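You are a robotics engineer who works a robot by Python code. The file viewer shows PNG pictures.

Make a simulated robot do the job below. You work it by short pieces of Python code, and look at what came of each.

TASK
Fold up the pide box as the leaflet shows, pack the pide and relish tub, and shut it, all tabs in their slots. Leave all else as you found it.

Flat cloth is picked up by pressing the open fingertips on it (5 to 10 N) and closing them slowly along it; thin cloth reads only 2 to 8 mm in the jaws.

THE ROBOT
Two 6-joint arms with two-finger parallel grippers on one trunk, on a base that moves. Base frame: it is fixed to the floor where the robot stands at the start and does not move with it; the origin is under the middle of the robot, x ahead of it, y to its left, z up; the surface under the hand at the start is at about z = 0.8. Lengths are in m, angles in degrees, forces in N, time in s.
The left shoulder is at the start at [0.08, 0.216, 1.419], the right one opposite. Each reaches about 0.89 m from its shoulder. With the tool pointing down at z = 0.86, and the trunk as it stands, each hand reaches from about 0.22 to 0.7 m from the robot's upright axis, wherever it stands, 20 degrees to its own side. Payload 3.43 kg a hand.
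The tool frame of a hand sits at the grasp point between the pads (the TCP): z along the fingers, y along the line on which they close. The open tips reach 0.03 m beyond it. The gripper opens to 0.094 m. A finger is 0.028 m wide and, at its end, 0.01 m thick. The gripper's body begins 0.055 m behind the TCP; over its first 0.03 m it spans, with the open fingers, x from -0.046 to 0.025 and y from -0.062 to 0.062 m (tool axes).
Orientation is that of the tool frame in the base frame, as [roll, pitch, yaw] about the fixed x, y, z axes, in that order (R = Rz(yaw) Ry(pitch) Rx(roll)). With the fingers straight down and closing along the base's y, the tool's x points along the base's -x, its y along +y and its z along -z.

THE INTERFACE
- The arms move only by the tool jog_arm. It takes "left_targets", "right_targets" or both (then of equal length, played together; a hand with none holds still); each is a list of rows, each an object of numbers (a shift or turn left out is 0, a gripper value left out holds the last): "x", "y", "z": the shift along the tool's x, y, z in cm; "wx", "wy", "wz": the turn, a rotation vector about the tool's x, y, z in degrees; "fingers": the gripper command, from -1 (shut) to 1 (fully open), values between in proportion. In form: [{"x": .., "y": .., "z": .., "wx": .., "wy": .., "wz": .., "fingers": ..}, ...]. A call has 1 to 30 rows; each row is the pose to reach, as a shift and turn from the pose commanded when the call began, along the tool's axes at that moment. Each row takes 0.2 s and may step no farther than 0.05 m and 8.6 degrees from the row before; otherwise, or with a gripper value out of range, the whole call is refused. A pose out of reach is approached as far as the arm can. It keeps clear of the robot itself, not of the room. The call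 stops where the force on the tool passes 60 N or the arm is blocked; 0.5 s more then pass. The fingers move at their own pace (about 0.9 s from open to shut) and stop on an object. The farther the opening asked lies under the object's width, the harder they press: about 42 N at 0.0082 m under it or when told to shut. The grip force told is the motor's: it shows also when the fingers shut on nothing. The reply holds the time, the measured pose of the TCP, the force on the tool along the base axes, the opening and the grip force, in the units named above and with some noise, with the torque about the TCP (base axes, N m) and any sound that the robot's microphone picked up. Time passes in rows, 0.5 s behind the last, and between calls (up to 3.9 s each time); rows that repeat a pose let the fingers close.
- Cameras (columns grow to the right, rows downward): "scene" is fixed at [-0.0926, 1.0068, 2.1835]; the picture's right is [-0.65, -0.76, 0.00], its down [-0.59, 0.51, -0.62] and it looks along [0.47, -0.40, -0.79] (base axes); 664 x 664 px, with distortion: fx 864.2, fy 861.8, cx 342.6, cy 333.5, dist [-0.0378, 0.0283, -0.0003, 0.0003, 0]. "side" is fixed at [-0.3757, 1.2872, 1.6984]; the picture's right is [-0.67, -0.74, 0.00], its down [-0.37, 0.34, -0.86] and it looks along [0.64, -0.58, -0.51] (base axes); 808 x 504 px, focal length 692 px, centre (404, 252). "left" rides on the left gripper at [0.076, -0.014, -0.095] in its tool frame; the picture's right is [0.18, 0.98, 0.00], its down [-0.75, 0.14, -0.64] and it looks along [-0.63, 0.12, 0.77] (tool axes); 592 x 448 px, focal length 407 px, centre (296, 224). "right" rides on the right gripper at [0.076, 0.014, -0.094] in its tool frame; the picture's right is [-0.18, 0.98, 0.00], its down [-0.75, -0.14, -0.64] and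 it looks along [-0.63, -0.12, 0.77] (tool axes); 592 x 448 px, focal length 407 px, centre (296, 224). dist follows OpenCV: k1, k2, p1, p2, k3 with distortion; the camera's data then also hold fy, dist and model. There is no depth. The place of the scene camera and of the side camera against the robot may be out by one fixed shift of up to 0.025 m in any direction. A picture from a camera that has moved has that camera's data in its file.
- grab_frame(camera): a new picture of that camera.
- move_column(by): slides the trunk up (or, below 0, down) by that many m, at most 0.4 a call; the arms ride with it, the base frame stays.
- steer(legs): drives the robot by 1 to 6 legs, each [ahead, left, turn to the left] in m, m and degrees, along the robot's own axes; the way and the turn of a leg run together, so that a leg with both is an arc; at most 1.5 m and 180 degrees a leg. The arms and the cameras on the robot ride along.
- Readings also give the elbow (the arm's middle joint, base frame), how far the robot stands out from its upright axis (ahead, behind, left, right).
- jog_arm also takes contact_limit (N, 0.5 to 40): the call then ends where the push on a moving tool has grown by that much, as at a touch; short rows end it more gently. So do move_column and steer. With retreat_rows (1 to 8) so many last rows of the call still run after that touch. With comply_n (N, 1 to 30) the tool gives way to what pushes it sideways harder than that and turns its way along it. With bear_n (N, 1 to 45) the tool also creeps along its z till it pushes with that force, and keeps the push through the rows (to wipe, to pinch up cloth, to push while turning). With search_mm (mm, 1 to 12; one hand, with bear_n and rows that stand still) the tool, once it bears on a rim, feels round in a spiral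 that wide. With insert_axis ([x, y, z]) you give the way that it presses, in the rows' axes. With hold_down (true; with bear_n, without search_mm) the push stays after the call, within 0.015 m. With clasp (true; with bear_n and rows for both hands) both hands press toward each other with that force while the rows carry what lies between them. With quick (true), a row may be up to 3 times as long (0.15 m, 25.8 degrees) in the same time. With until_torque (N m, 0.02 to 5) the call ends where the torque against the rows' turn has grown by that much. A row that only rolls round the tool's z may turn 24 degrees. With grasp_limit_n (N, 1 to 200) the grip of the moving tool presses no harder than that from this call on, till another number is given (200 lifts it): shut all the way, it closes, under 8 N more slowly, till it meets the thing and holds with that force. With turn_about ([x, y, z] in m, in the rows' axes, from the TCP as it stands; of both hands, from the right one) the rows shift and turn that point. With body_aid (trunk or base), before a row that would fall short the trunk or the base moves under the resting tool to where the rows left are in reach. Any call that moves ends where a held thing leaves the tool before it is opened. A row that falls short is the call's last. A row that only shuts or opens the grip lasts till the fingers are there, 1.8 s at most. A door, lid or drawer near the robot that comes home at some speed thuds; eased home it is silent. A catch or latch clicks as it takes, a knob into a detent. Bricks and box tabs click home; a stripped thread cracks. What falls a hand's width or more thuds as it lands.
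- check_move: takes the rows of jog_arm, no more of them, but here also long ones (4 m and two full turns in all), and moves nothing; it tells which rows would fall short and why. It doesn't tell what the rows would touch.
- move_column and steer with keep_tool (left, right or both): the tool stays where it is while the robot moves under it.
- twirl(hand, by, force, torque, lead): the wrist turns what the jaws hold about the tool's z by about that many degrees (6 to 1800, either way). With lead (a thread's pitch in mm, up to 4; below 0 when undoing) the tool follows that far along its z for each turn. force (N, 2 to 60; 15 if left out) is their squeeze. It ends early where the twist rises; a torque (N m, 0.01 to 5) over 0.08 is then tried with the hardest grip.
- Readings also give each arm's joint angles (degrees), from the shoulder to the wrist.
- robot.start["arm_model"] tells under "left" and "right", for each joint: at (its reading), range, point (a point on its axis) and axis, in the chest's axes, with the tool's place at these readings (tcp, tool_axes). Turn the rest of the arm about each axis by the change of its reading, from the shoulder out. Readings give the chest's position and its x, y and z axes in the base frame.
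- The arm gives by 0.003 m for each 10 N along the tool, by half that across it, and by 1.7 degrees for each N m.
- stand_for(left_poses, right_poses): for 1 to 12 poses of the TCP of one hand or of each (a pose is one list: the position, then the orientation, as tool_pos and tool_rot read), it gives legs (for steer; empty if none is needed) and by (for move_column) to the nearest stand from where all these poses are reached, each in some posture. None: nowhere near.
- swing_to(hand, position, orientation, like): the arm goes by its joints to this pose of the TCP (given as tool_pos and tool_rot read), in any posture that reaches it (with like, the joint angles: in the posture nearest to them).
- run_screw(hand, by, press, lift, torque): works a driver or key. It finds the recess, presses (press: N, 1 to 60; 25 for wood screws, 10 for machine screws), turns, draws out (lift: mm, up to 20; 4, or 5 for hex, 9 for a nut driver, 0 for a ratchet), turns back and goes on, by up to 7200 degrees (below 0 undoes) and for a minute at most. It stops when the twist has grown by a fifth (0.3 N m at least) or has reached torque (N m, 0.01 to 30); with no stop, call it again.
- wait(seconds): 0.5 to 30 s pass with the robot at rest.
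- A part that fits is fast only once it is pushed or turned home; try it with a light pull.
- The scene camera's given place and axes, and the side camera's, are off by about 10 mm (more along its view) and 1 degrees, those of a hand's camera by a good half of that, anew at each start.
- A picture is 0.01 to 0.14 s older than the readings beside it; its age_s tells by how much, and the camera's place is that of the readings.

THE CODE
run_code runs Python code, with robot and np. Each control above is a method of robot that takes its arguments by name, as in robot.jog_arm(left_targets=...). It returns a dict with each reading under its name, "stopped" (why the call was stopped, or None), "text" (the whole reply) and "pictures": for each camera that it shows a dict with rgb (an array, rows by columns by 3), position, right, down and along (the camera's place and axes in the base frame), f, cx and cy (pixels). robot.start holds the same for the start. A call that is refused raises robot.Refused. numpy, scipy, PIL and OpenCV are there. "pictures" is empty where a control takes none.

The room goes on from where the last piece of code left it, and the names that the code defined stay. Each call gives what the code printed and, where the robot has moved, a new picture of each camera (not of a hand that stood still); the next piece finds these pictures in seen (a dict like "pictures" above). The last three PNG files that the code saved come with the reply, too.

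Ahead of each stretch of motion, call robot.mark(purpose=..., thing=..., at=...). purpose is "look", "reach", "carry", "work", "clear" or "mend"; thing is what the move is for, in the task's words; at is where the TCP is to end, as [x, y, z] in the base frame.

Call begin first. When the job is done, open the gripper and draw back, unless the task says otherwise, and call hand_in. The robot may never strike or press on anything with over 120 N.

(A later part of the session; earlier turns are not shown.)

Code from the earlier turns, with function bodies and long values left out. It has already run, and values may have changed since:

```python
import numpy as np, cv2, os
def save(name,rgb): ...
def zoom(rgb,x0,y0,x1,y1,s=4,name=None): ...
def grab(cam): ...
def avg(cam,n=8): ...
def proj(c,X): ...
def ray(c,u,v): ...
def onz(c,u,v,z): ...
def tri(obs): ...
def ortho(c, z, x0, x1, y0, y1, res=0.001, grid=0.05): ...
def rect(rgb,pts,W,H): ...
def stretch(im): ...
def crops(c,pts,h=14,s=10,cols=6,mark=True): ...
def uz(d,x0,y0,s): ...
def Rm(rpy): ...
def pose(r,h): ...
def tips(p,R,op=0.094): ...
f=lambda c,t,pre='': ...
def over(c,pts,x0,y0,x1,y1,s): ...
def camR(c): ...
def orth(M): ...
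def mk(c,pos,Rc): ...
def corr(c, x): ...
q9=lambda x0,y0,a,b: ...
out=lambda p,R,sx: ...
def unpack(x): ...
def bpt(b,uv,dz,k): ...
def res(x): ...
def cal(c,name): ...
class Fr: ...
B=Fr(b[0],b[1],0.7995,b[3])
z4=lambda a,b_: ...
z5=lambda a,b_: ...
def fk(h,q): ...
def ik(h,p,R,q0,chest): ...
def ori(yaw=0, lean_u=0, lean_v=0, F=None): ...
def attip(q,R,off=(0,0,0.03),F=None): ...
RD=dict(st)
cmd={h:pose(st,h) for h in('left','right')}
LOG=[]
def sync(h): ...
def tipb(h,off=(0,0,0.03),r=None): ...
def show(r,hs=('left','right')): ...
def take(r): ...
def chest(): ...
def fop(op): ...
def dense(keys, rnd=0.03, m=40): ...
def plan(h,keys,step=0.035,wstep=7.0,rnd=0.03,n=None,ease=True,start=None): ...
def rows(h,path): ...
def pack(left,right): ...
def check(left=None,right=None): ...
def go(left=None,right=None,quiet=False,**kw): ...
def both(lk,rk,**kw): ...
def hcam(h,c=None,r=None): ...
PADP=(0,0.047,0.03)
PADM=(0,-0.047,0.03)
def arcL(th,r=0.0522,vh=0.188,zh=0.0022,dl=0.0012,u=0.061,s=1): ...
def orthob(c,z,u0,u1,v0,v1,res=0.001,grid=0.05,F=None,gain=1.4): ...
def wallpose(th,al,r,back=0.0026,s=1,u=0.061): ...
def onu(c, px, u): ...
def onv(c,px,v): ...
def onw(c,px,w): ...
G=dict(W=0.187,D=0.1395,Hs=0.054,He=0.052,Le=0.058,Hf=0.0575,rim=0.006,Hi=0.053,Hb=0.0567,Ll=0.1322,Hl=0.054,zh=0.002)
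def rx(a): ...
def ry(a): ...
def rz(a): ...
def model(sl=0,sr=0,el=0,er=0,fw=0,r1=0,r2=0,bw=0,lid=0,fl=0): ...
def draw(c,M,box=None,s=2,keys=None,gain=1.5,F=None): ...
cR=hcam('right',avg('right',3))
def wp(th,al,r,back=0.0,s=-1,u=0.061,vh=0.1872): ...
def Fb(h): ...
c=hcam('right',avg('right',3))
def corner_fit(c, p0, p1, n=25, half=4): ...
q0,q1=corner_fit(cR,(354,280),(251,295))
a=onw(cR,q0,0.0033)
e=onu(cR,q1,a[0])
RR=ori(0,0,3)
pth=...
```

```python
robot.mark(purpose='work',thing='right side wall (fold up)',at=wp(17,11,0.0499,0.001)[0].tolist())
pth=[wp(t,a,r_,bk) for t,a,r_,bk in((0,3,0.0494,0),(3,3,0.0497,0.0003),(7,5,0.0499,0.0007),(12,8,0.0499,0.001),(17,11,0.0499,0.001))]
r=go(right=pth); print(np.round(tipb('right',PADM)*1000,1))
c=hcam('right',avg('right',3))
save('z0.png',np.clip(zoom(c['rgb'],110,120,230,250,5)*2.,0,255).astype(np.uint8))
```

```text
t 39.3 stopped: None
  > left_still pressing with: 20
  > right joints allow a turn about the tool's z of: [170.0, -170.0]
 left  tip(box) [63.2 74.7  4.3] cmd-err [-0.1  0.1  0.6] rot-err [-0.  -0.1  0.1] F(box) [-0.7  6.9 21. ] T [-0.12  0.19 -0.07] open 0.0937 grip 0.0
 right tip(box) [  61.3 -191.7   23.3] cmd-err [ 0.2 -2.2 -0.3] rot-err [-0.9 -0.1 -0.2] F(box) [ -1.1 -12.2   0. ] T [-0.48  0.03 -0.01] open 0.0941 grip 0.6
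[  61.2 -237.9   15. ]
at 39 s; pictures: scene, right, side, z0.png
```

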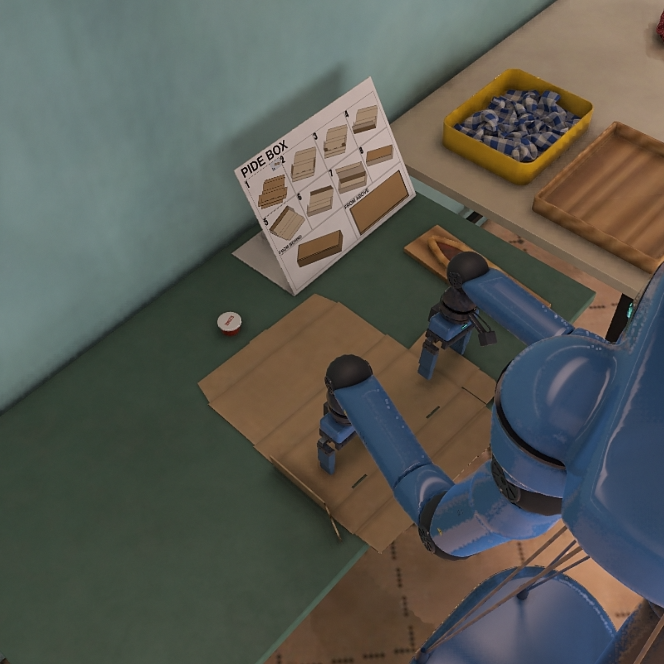

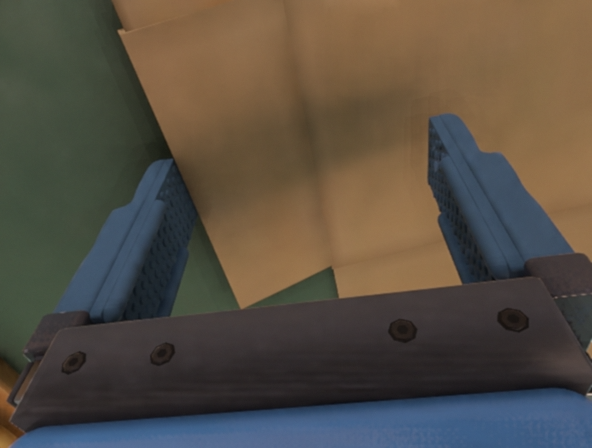

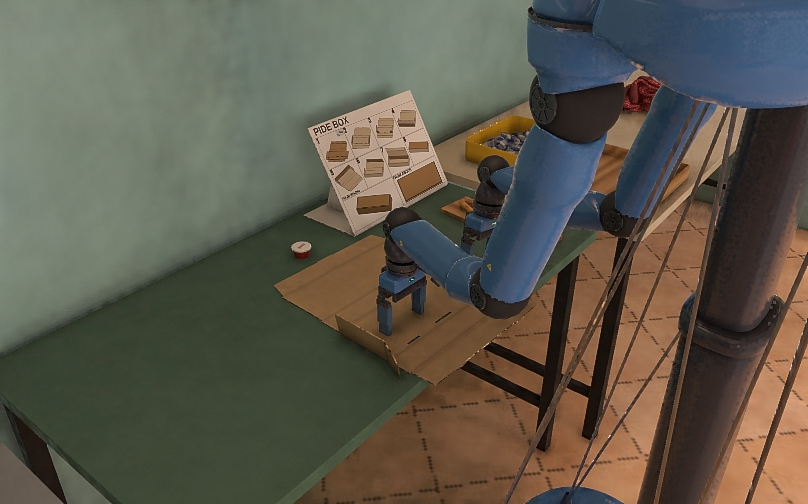

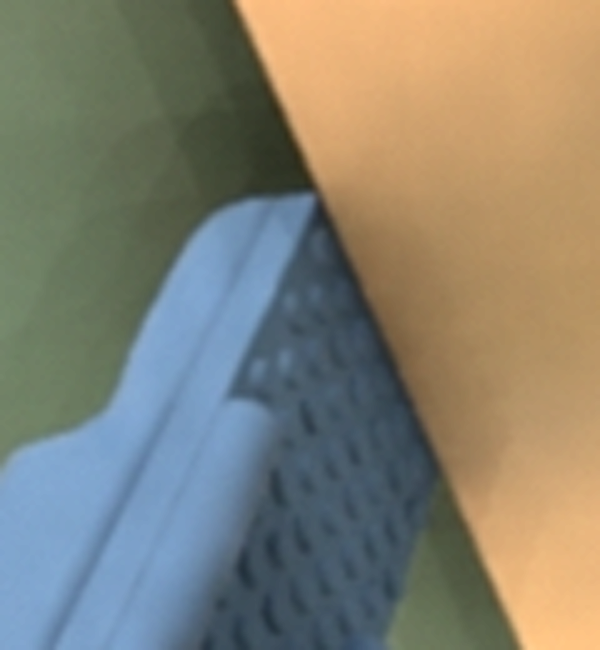

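```python
seq=[(23,16,0.0503,.001),(30,20,0.0505,.001),(38,23,0.0505,.001),(47,24,0.050,.001),(57,22,0.048,.0008),(68,17,0.046,.0004),(81,11,0.044,0),(96,5,0.043,0),(112,1,0.043,0),(128,0,0.044,0),(141,0,0.044,0),(149,0,0.044,0),(151,0,0.044,0),
     (143,0,0.044,0),(127,0,0.044,0),(108,0,0.044,0),(88,0,0.043,0),(68,0,0.043,0)]
pth=[wp(*s_) for s_ in seq]
R_=ori()
pth+=plan('right',[(attip((0.045,-0.222,0.034),R_,PADM),R_),(attip((-0.048,-0.222,0.014),R_,PADM),R_)],step=0.025,rnd=0.01,start=(pth[-1][0],pth[-1][1],1.0))
print(len(pth))
robot.mark(purpose='work',thing='right side wall (fold up, set its crease)',at=pth[-1][0].tolist())
r=go(right=pth)
c=hcam('right',avg('right',3)); Sn=cal(avg('scene',3),'scene')
M=model(sl=79.5,el=-25,sr=72)
save('z1.png',draw(c,M)); save('z2.png',draw(Sn,M,(380,300,520,440),6))
```

```text
24
t 44.5 stopped: None
  > left_still pressing with: 20
  > right joints allow a turn about the tool's z of: [160.0, -180.0]
 left  tip(box) [63.2 74.8  4.3] cmd-err [-0.1  0.2  0.6] rot-err [-0.  -0.1  0.1] F(box) [-2.   3.6 20.4] T [-0.09  0.2  -0.01] open 0.0937 grip 0.0
 right tip(box) [ -47.6 -173.6   13.5] cmd-err [ 0.4  1.4 -0.5] rot-err [-0.   0.  -0.1] F(box) [0.4 0.1 0.6] T [-0.02 -0.01 -0.05] open 0.0941 grip 0.1
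at 44 s; pictures: scene, right, side, z1.png, z2.png
```

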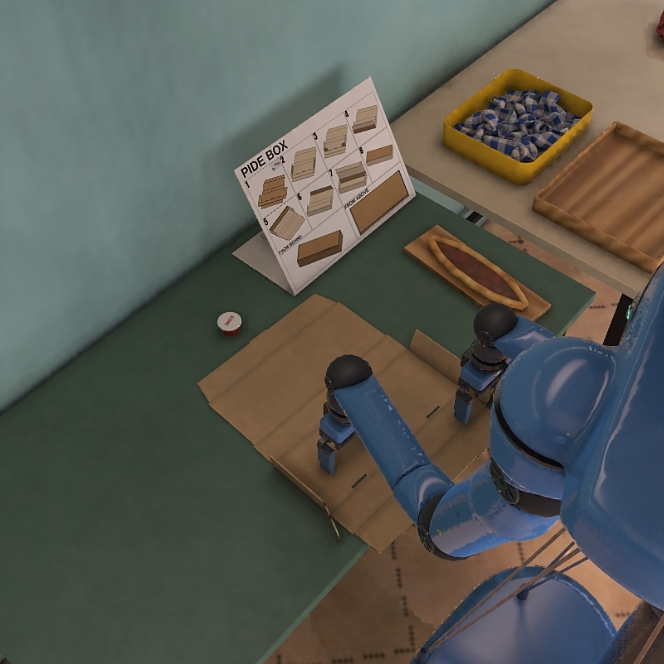

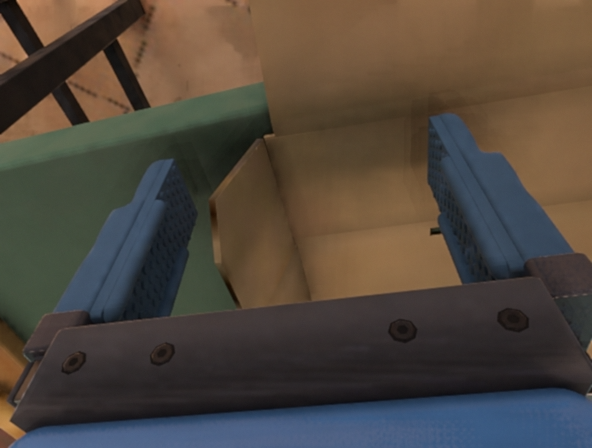

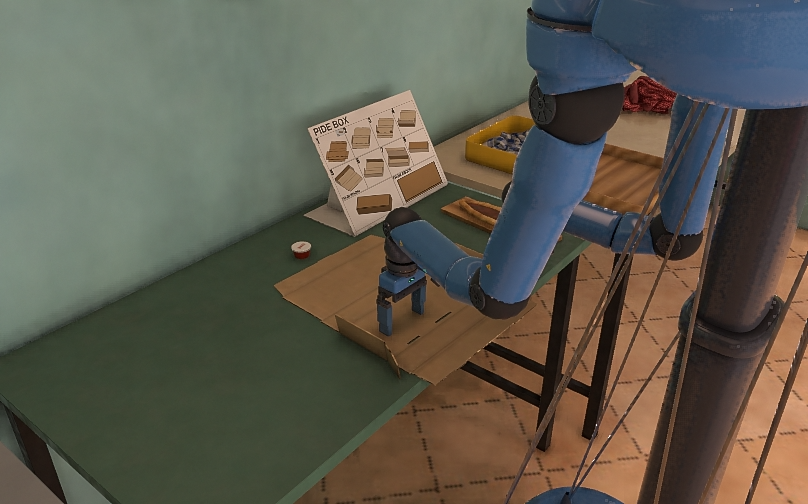

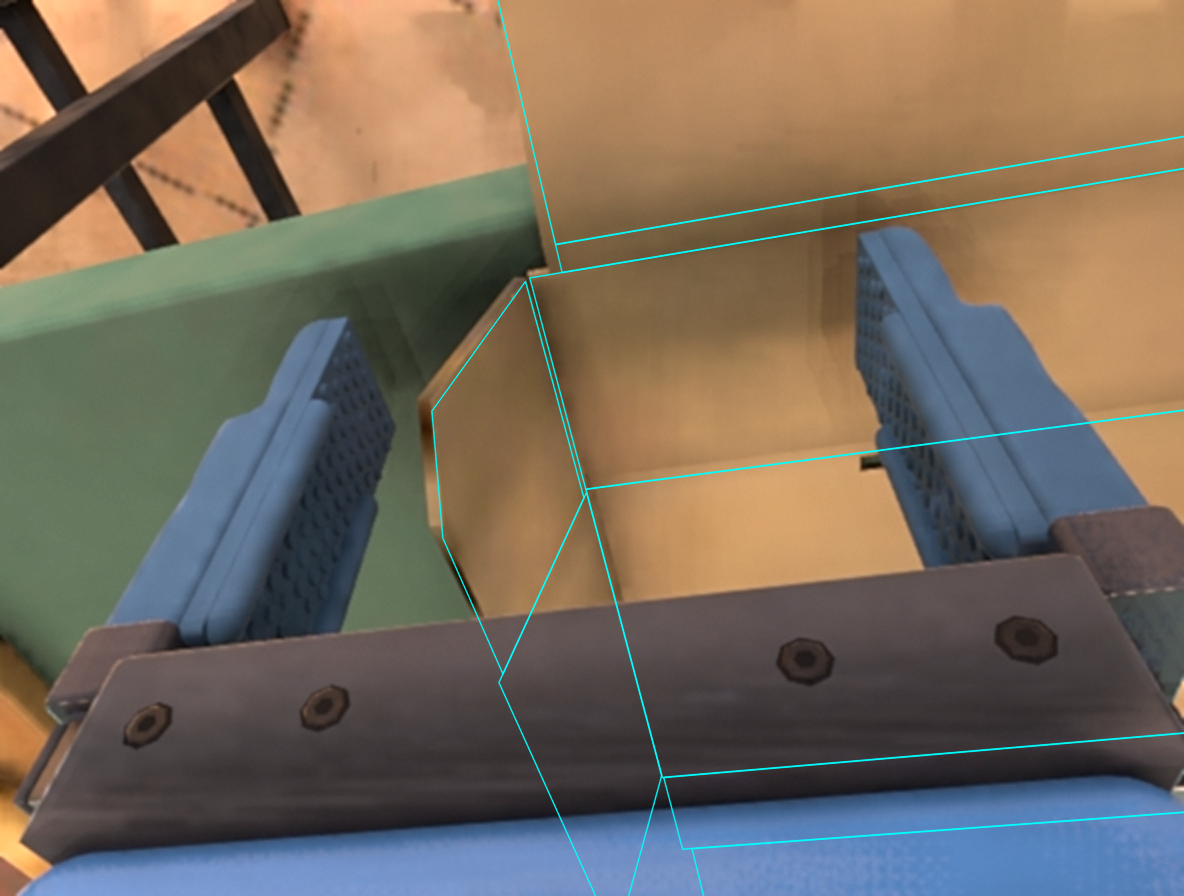

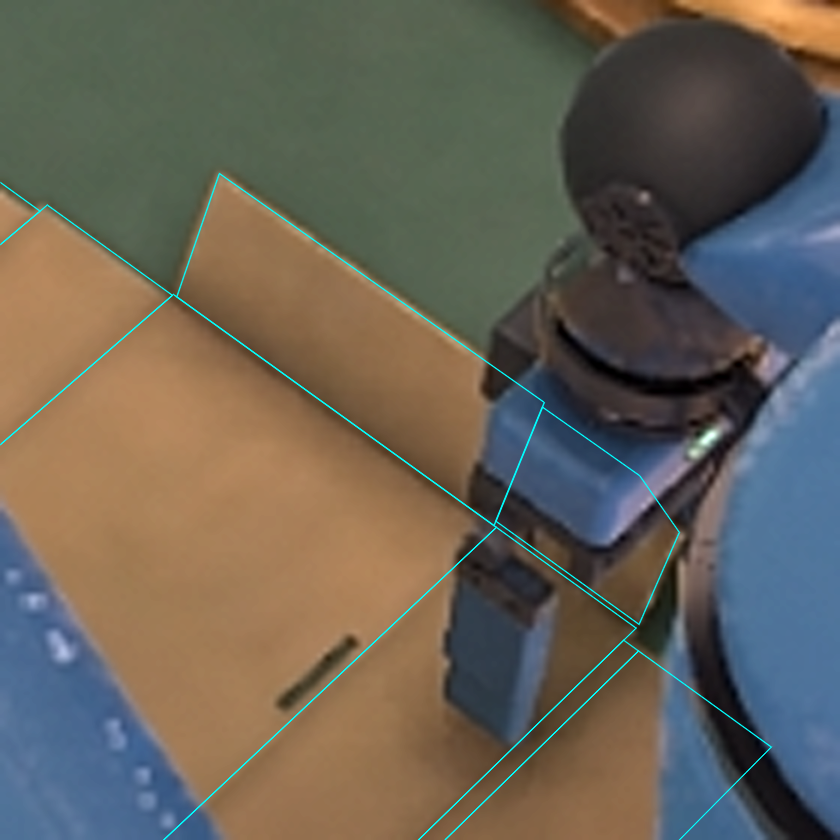

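```python
def earp(ph,rho,z=0.014,s=-1,ext=None):
    t=np.radians(ph); q=np.array([0.001,0.187])+rho*np.array([-np.cos(t),-np.sin(t)])+0.0013*np.array([-np.sin(t),np.cos(t)])
    if ext is None: ext=0.010*np.clip((ph-75)/30,0,1)
    R_=ori(); return (attip((q[0]-0.014,s*(q[1]-ext),z),R_,(0,s*0.047,0.03)),R_,None)
EAR=[(0,.036),(14,.037),(30,.039),(48,.041),(66,.042),(84,.040),(102,.039),(118,.040),(132,.041),(143,.042),(147,.042)]
R_=ori()
pth=[(attip((-0.048,-0.207,0.014),R_,PADM),R_,None)]+[earp(a,b_) for a,b_ in EAR]
robot.mark(purpose='work',thing='right ear (fold in)',at=pth[-1][0].tolist())
r=go(right=pth)
c=hcam('right',avg('right',3)); Sn=cal(avg('scene',3),'scene')
M=model(sl=79.5,el=-25,sr=68,er=140)
save('z1.png',draw(c,M)); save('z2.png',draw(Sn,M,(380,300,520,440),6))
```

```text
t 47.3 stopped: None
  > left_still pressing with: 20
  > right joints allow a turn about the tool's z of: [150.0, -190.0]
 left  tip(box) [63.3 74.8  4.3] cmd-err [-0.1  0.2  0.6] rot-err [-0.  -0.2  0.1] F(box) [-1.3  3.7 20.1] T [-0.05  0.18 -0.01] open 0.0938 grip 0.0
 right tip(box) [  21.2 -105.1   14.3] cmd-err [-0.3  1.   0.3] rot-err [-0.1  0.1 -0.1] F(box) [-1.  -0.8  0.4] T [ 0.01  0.02 -0.01] open 0.0941 grip 0.0
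at 47 s; pictures: scene, right, side, z1.png, z2.png
```

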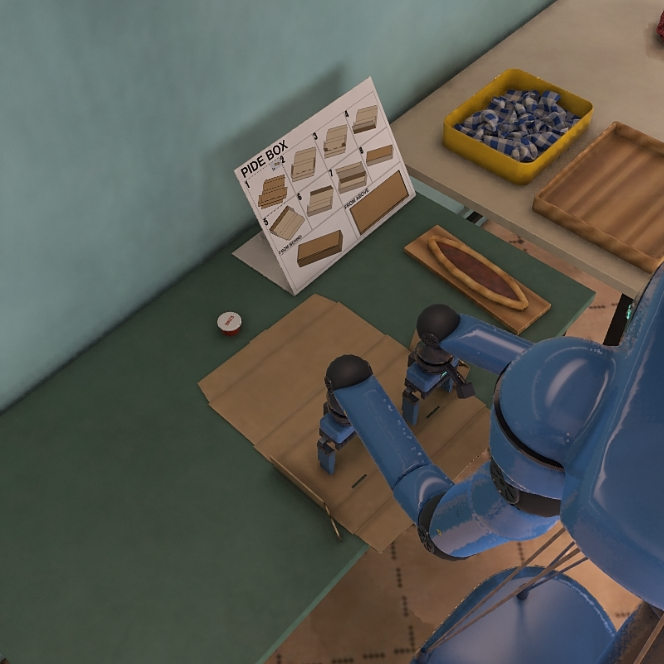

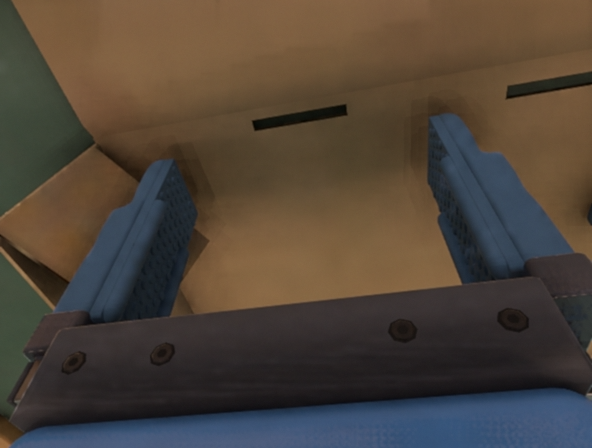

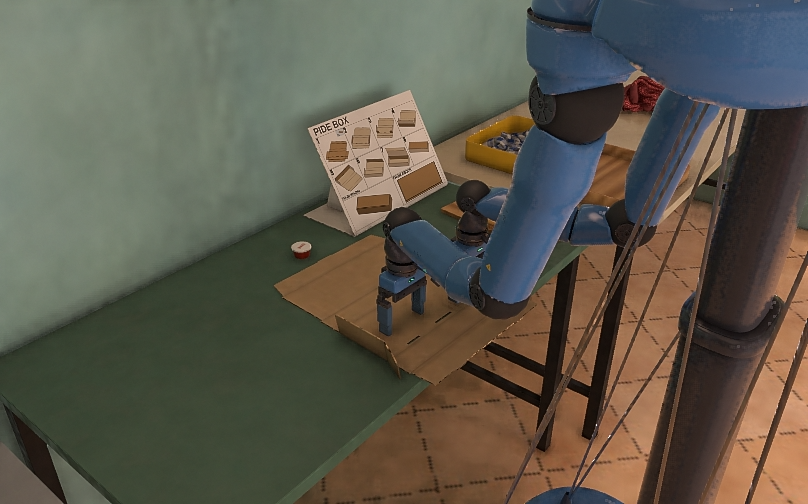

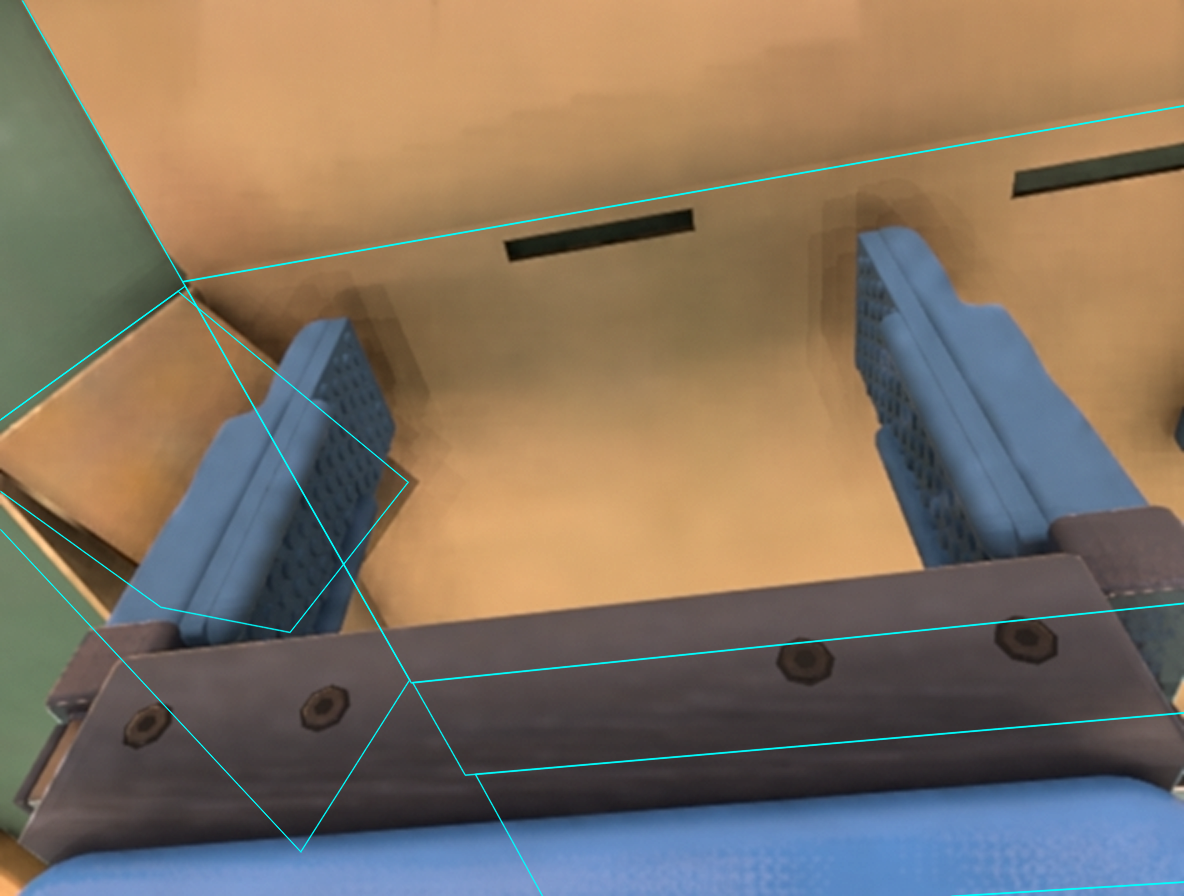

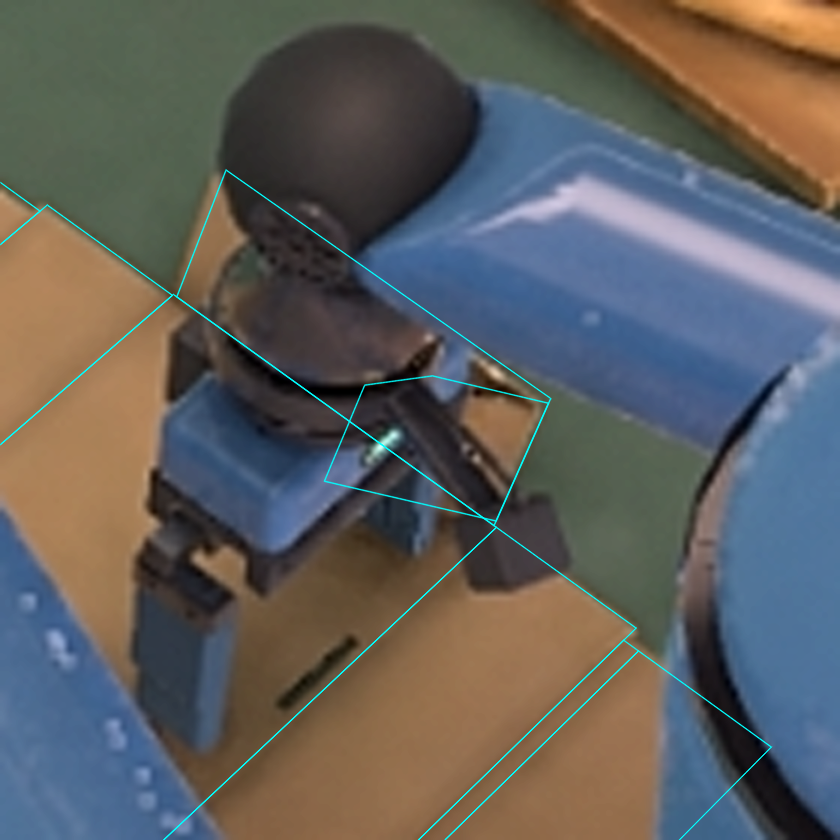

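```python
R_=ori()
pr_=[earp(135,.043),earp(118,.046),earp(100,.052),earp(90,.060),earp(88,.070)]
pr_+=plan('right',[(attip((-0.016,-0.048,0.009),R_),R_)],step=0.008,start=(pr_[-1][0],R_,1.0))
cmd['left']=(pose(RD,'left')[0]+[0,0,-0.011]+B.R@np.array([0,-0.001,0]),R_)
l2=plan('left',[(attip((0.055,0.085,0.074),R_),R_),(attip((-0.030,0.187,0.074),R_),R_),(attip((-0.044,0.187,0.028),R_),R_)],step=0.035,rnd=0.018)
pl_=[(cmd['left'][0],R_,None)]*3+l2
print(len(pl_),len(pr_)); print(np.round([B.b(p[0]) for p in pr_],3))
robot.mark(purpose='reach',thing='left ear and front wall',at=pl_[-1][0].tolist())
r=go(pl_,pr_)
c=hcam('right',avg('right',3)); cl=hcam('left',avg('left',3)); Sn=cal(avg('scene',3),'scene')
M=model(sl=79.5,el=-25,sr=71,er=66)
save('z1.png',np.hstack([draw(cl,M,s=1.5),draw(c,M,s=1.5)])); save('z2.png',draw(Sn,M,(250,300,520,570),4))
```

```text
12 9
[[ 0.016 -0.099  0.044]
 [ 0.007 -0.089  0.044]
 [-0.005 -0.08   0.044]
 [-0.014 -0.075  0.044]
 [-0.017 -0.066  0.044]
 [-0.017 -0.063  0.043]
 [-0.016 -0.056  0.041]
 [-0.016 -0.05   0.04 ]
 [-0.016 -0.048  0.039]]
t 50.8 stopped: None
  > left joints allow a turn about the tool's z of: [170.0, -160.0]
  > right joints allow a turn about the tool's z of: [140.0, -200.0]
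 left  tip(box) [-43.9 189.3  30.6] cmd-err [0.  2.3 2.6] rot-err [ 0.  -0.1  0. ] F(box) [ 0.9 -0.5  0.4] T [0.02 0.02 0.01] open 0.094 grip 0.0
 right tip(box) [-15.2 -44.8   9. ] cmd-err [0.9 3.2 0. ] rot-err [ 0.   0.2 -0.1] F(box) [-0.4  0.1 -0.9] T [ 0.01 -0.03  0.01] open 0.0941 grip 0.0
at 51 s; pictures: scene, right, left, side, z1.png, z2.png
```

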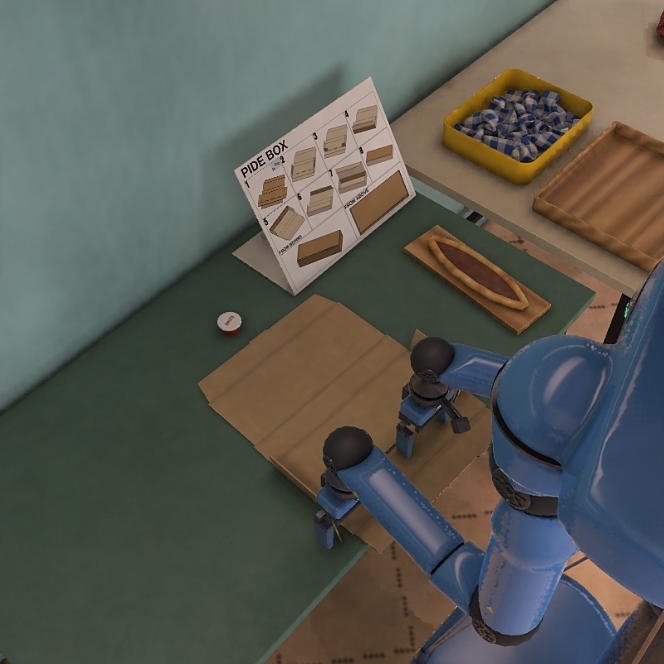

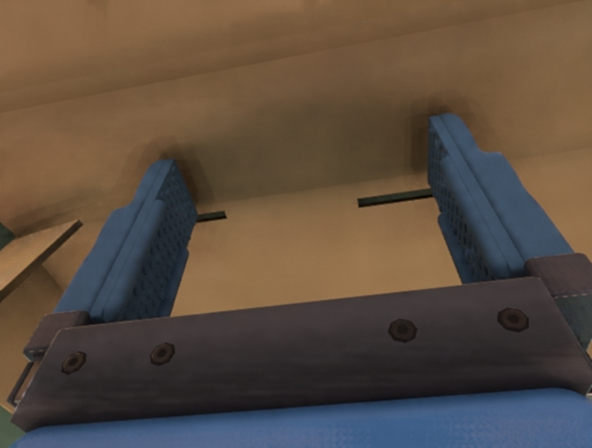

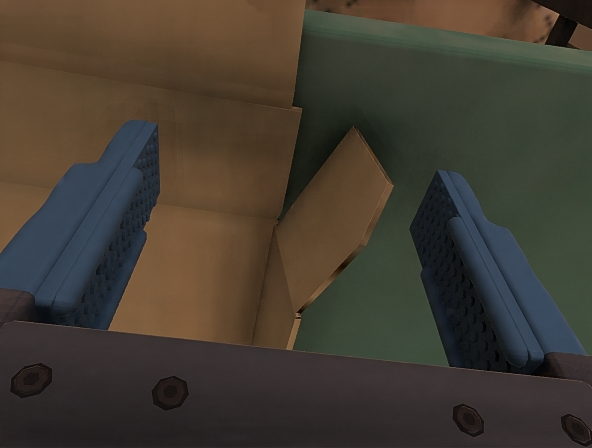

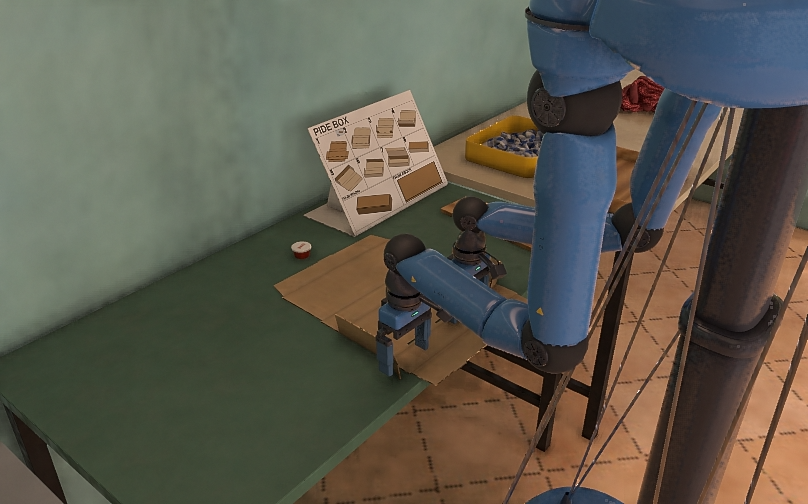

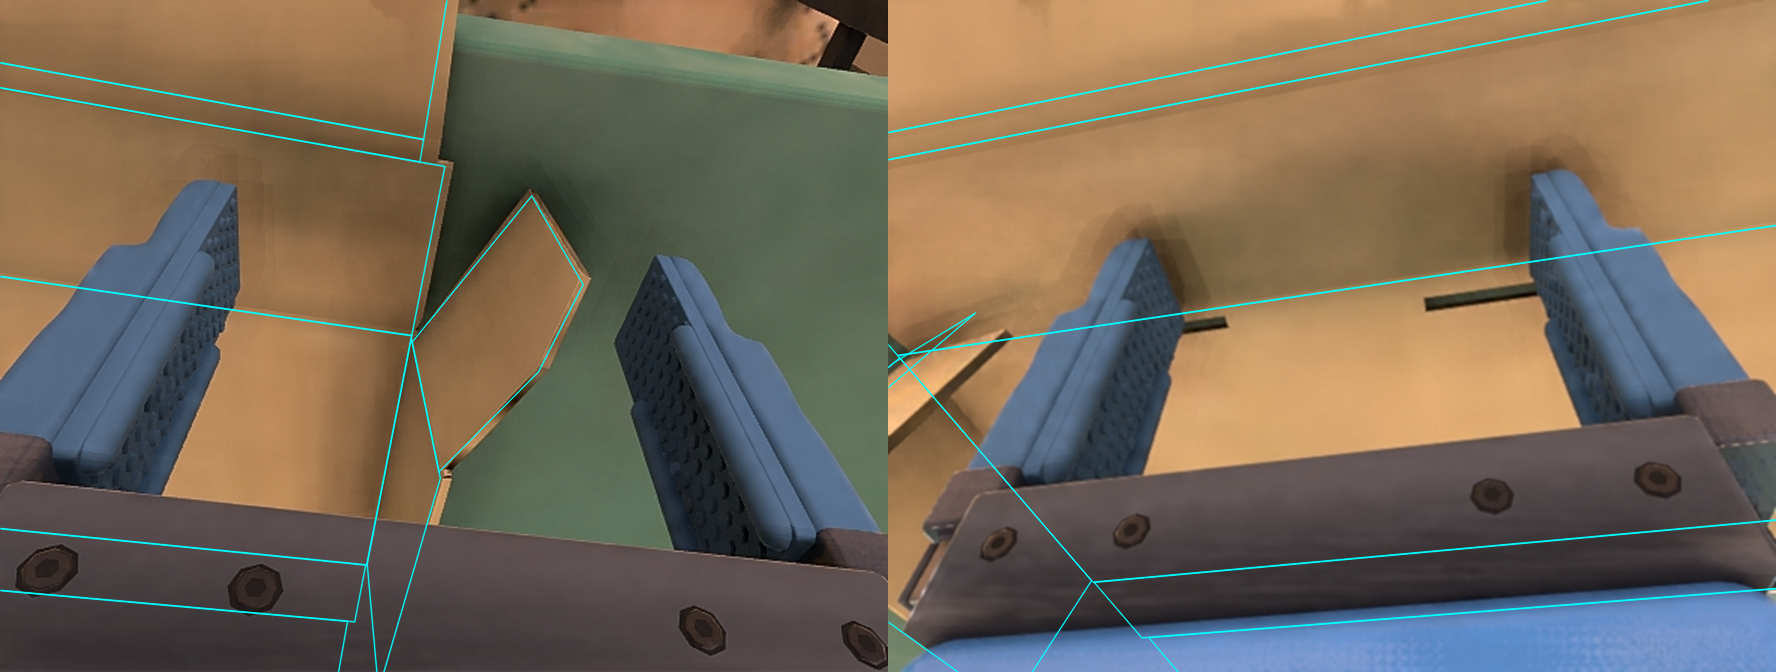

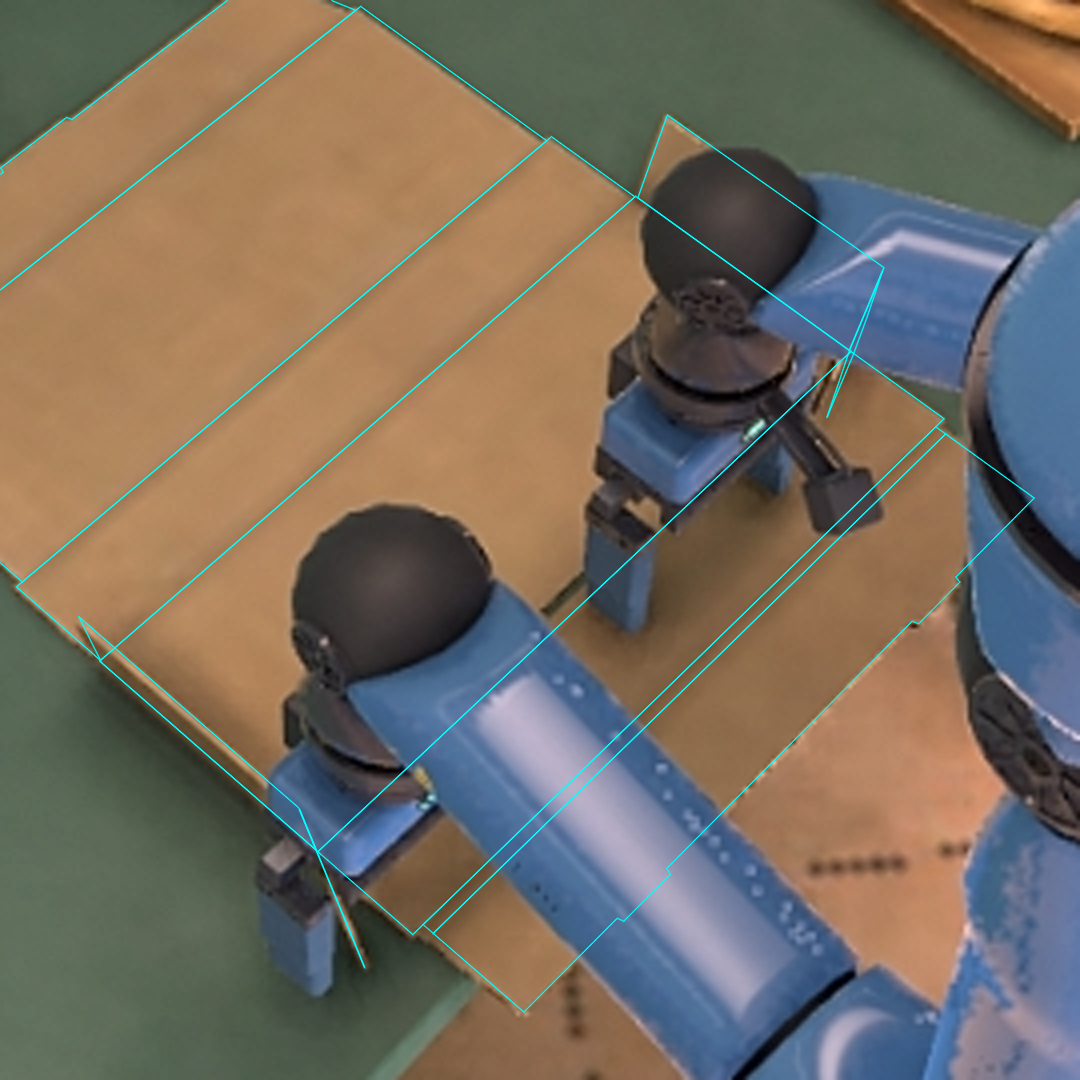

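```python
B=Fr(*(B.o+B.R@np.array([0,0.001,0])),B.a); G['W']=0.1875
sync('left'); sync('right'); R_=ori(); cmd['left']=(cmd['left'][0],R_); cmd['right']=(cmd['right'][0],R_)
robot.mark(purpose='work',thing='front wall panel (hold it down)',at=attip((-0.015,-0.046,0.003),R_).tolist())
pth=plan('right',[(attip((-0.015,-0.046,0.005),R_),R_)],step=0.006,ease=False); pth+=[pth[-1]]*3
r=go(right=pth,bear_n=22,hold_down=True)
pth=[(attip(q,R_,PADP),R_,None) for q in[(-0.045,0.228,0.020),(-0.046,0.215,0.015),(-0.047,0.202,0.014)]]+[earp(a,b_,s=1) for a,b_ in EAR]
pth+=[earp(135,.043,s=1),earp(118,.046,s=1),earp(100,.052,s=1),earp(90,.060,0.016,s=1),earp(86,.068,0.02,s=1)]
robot.mark(purpose='work',thing='left ear (fold in)',at=pth[-1][0].tolist())
print([np.round(B.b(p[0])[1],3) for p in pth])
```

```text
t 51.8 stopped: None
  > left_mean force: [-0.07, -0.09, 0.17]
  > right_mean force: [-2.07, -2.55, 21.57]
  > right_still pressing with: 22
  > right joints allow a turn about the tool's z of: [140.0, -200.0]
 left  tip(box) [-44.5 189.3  31. ] cmd-err [-0.6  1.   0.4] rot-err [ 0.  -0.2  0. ] F(box) [ 0.7 -0.3  0.7] T [ 0.02 -0.03 -0.04] open 0.094 grip 0.1
 right tip(box) [-16.1 -45.5   3.7] cmd-err [-1.1  0.5 -1.3] rot-err [-0.  -0.   0.1] F(box) [-2.6 -1.9 23.3] T [-0.13  0.13 -0.01] open 0.0941 grip 0.1
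[np.float64(0.181), np.float64(0.168), np.float64(0.155), np.float64(0.141), np.float64(0.132), np.float64(0.122), np.float64(0.11), np.float64(0.102), np.float64(0.097), np.float64(0.093), np.float64(0.094), np.float64(0.099), np.float64(0.104), np.float64(0.106), np.float64(0.099), np.float64(0.089), np.float64(0.08), np.float64(0.075), np.float64(0.069)]
at 52 s; pictures: scene, right, side
```

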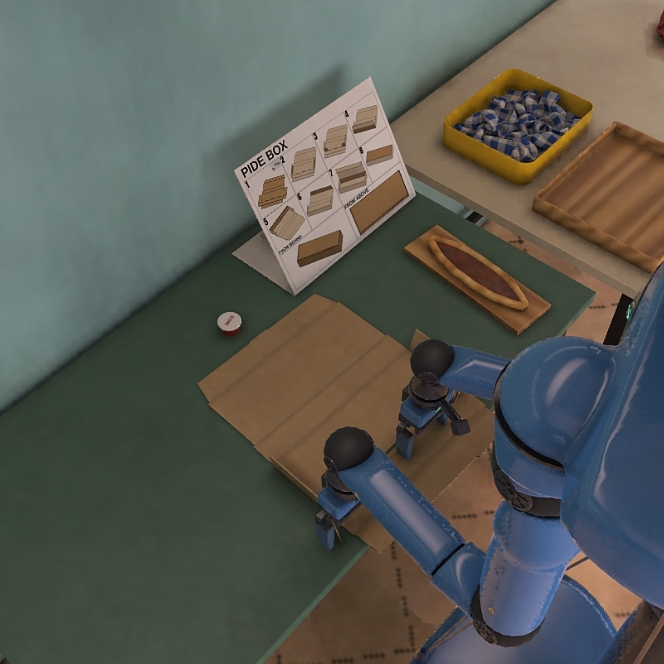

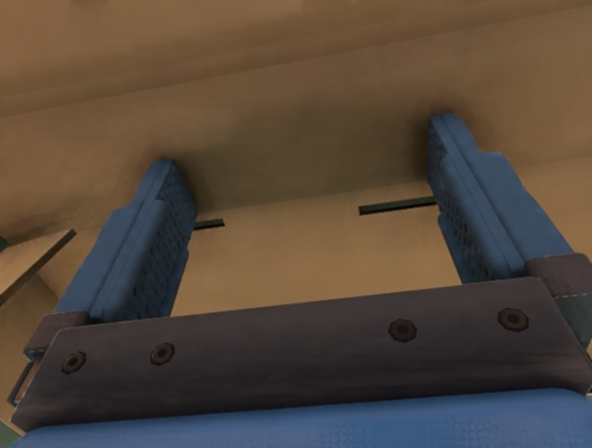

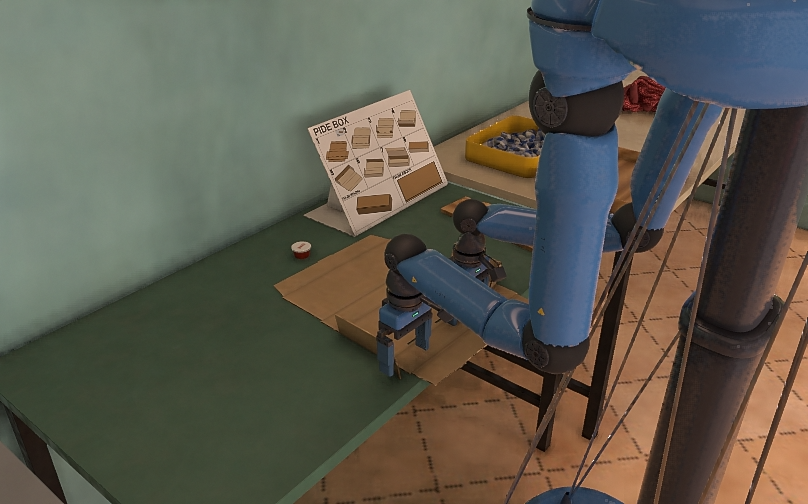

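```python
pth=[(attip(q,R_,PADP),R_,None) for q in[(-0.045,0.228,0.020),(-0.046,0.215,0.015),(-0.047,0.202,0.014)]]+[earp(a,b_,s=1) for a,b_ in EAR]
pth+=[earp(135,.042,s=1),earp(116,.040,s=1),earp(94,.039,s=1),earp(72,.040,0.016,s=1),earp(52,.048,0.022,s=1)]
check(left=pth)
robot.mark(purpose='work',thing='left ear (fold in)',at=pth[-1][0].tolist())
r=go(left=pth)
cl=hcam('left',avg('left',3)); Sn=cal(avg('scene',3),'scene'); Dn=cal(avg('side',3),'side')
M=model(sl=75,el=73,sr=71,er=73)
save('z1.png',draw(cl,M,s=2)); save('z2.png',np.hstack([draw(Sn,M,(260,440,380,560),7),draw(Dn,M,(325,290,445,410),7)]))
```

```text
every row is in reach
t 56.7 stopped: None
  > right_still pressing with: 22
  > left joints allow a turn about the tool's z of: [190.0, -150.0]
 left  tip(box) [-43.1 101.6  19.7] cmd-err [ 0.4 -1.4 -2.3] rot-err [ 0.  -0.2  0. ] F(box) [-0.3  1.1  0.6] T [ 0.01  0.03 -0.03] open 0.094 grip 0.1
 right tip(box) [-15.9 -45.5   3.7] cmd-err [ 0.1 -0.   0. ] rot-err [ 0.  -0.1 -0.2] F(box) [-2.4 -2.3 22.6] T [-0.11  0.11 -0.02] open 0.0941 grip 0.0
at 57 s; pictures: scene, left, side, z1.png, z2.png
```

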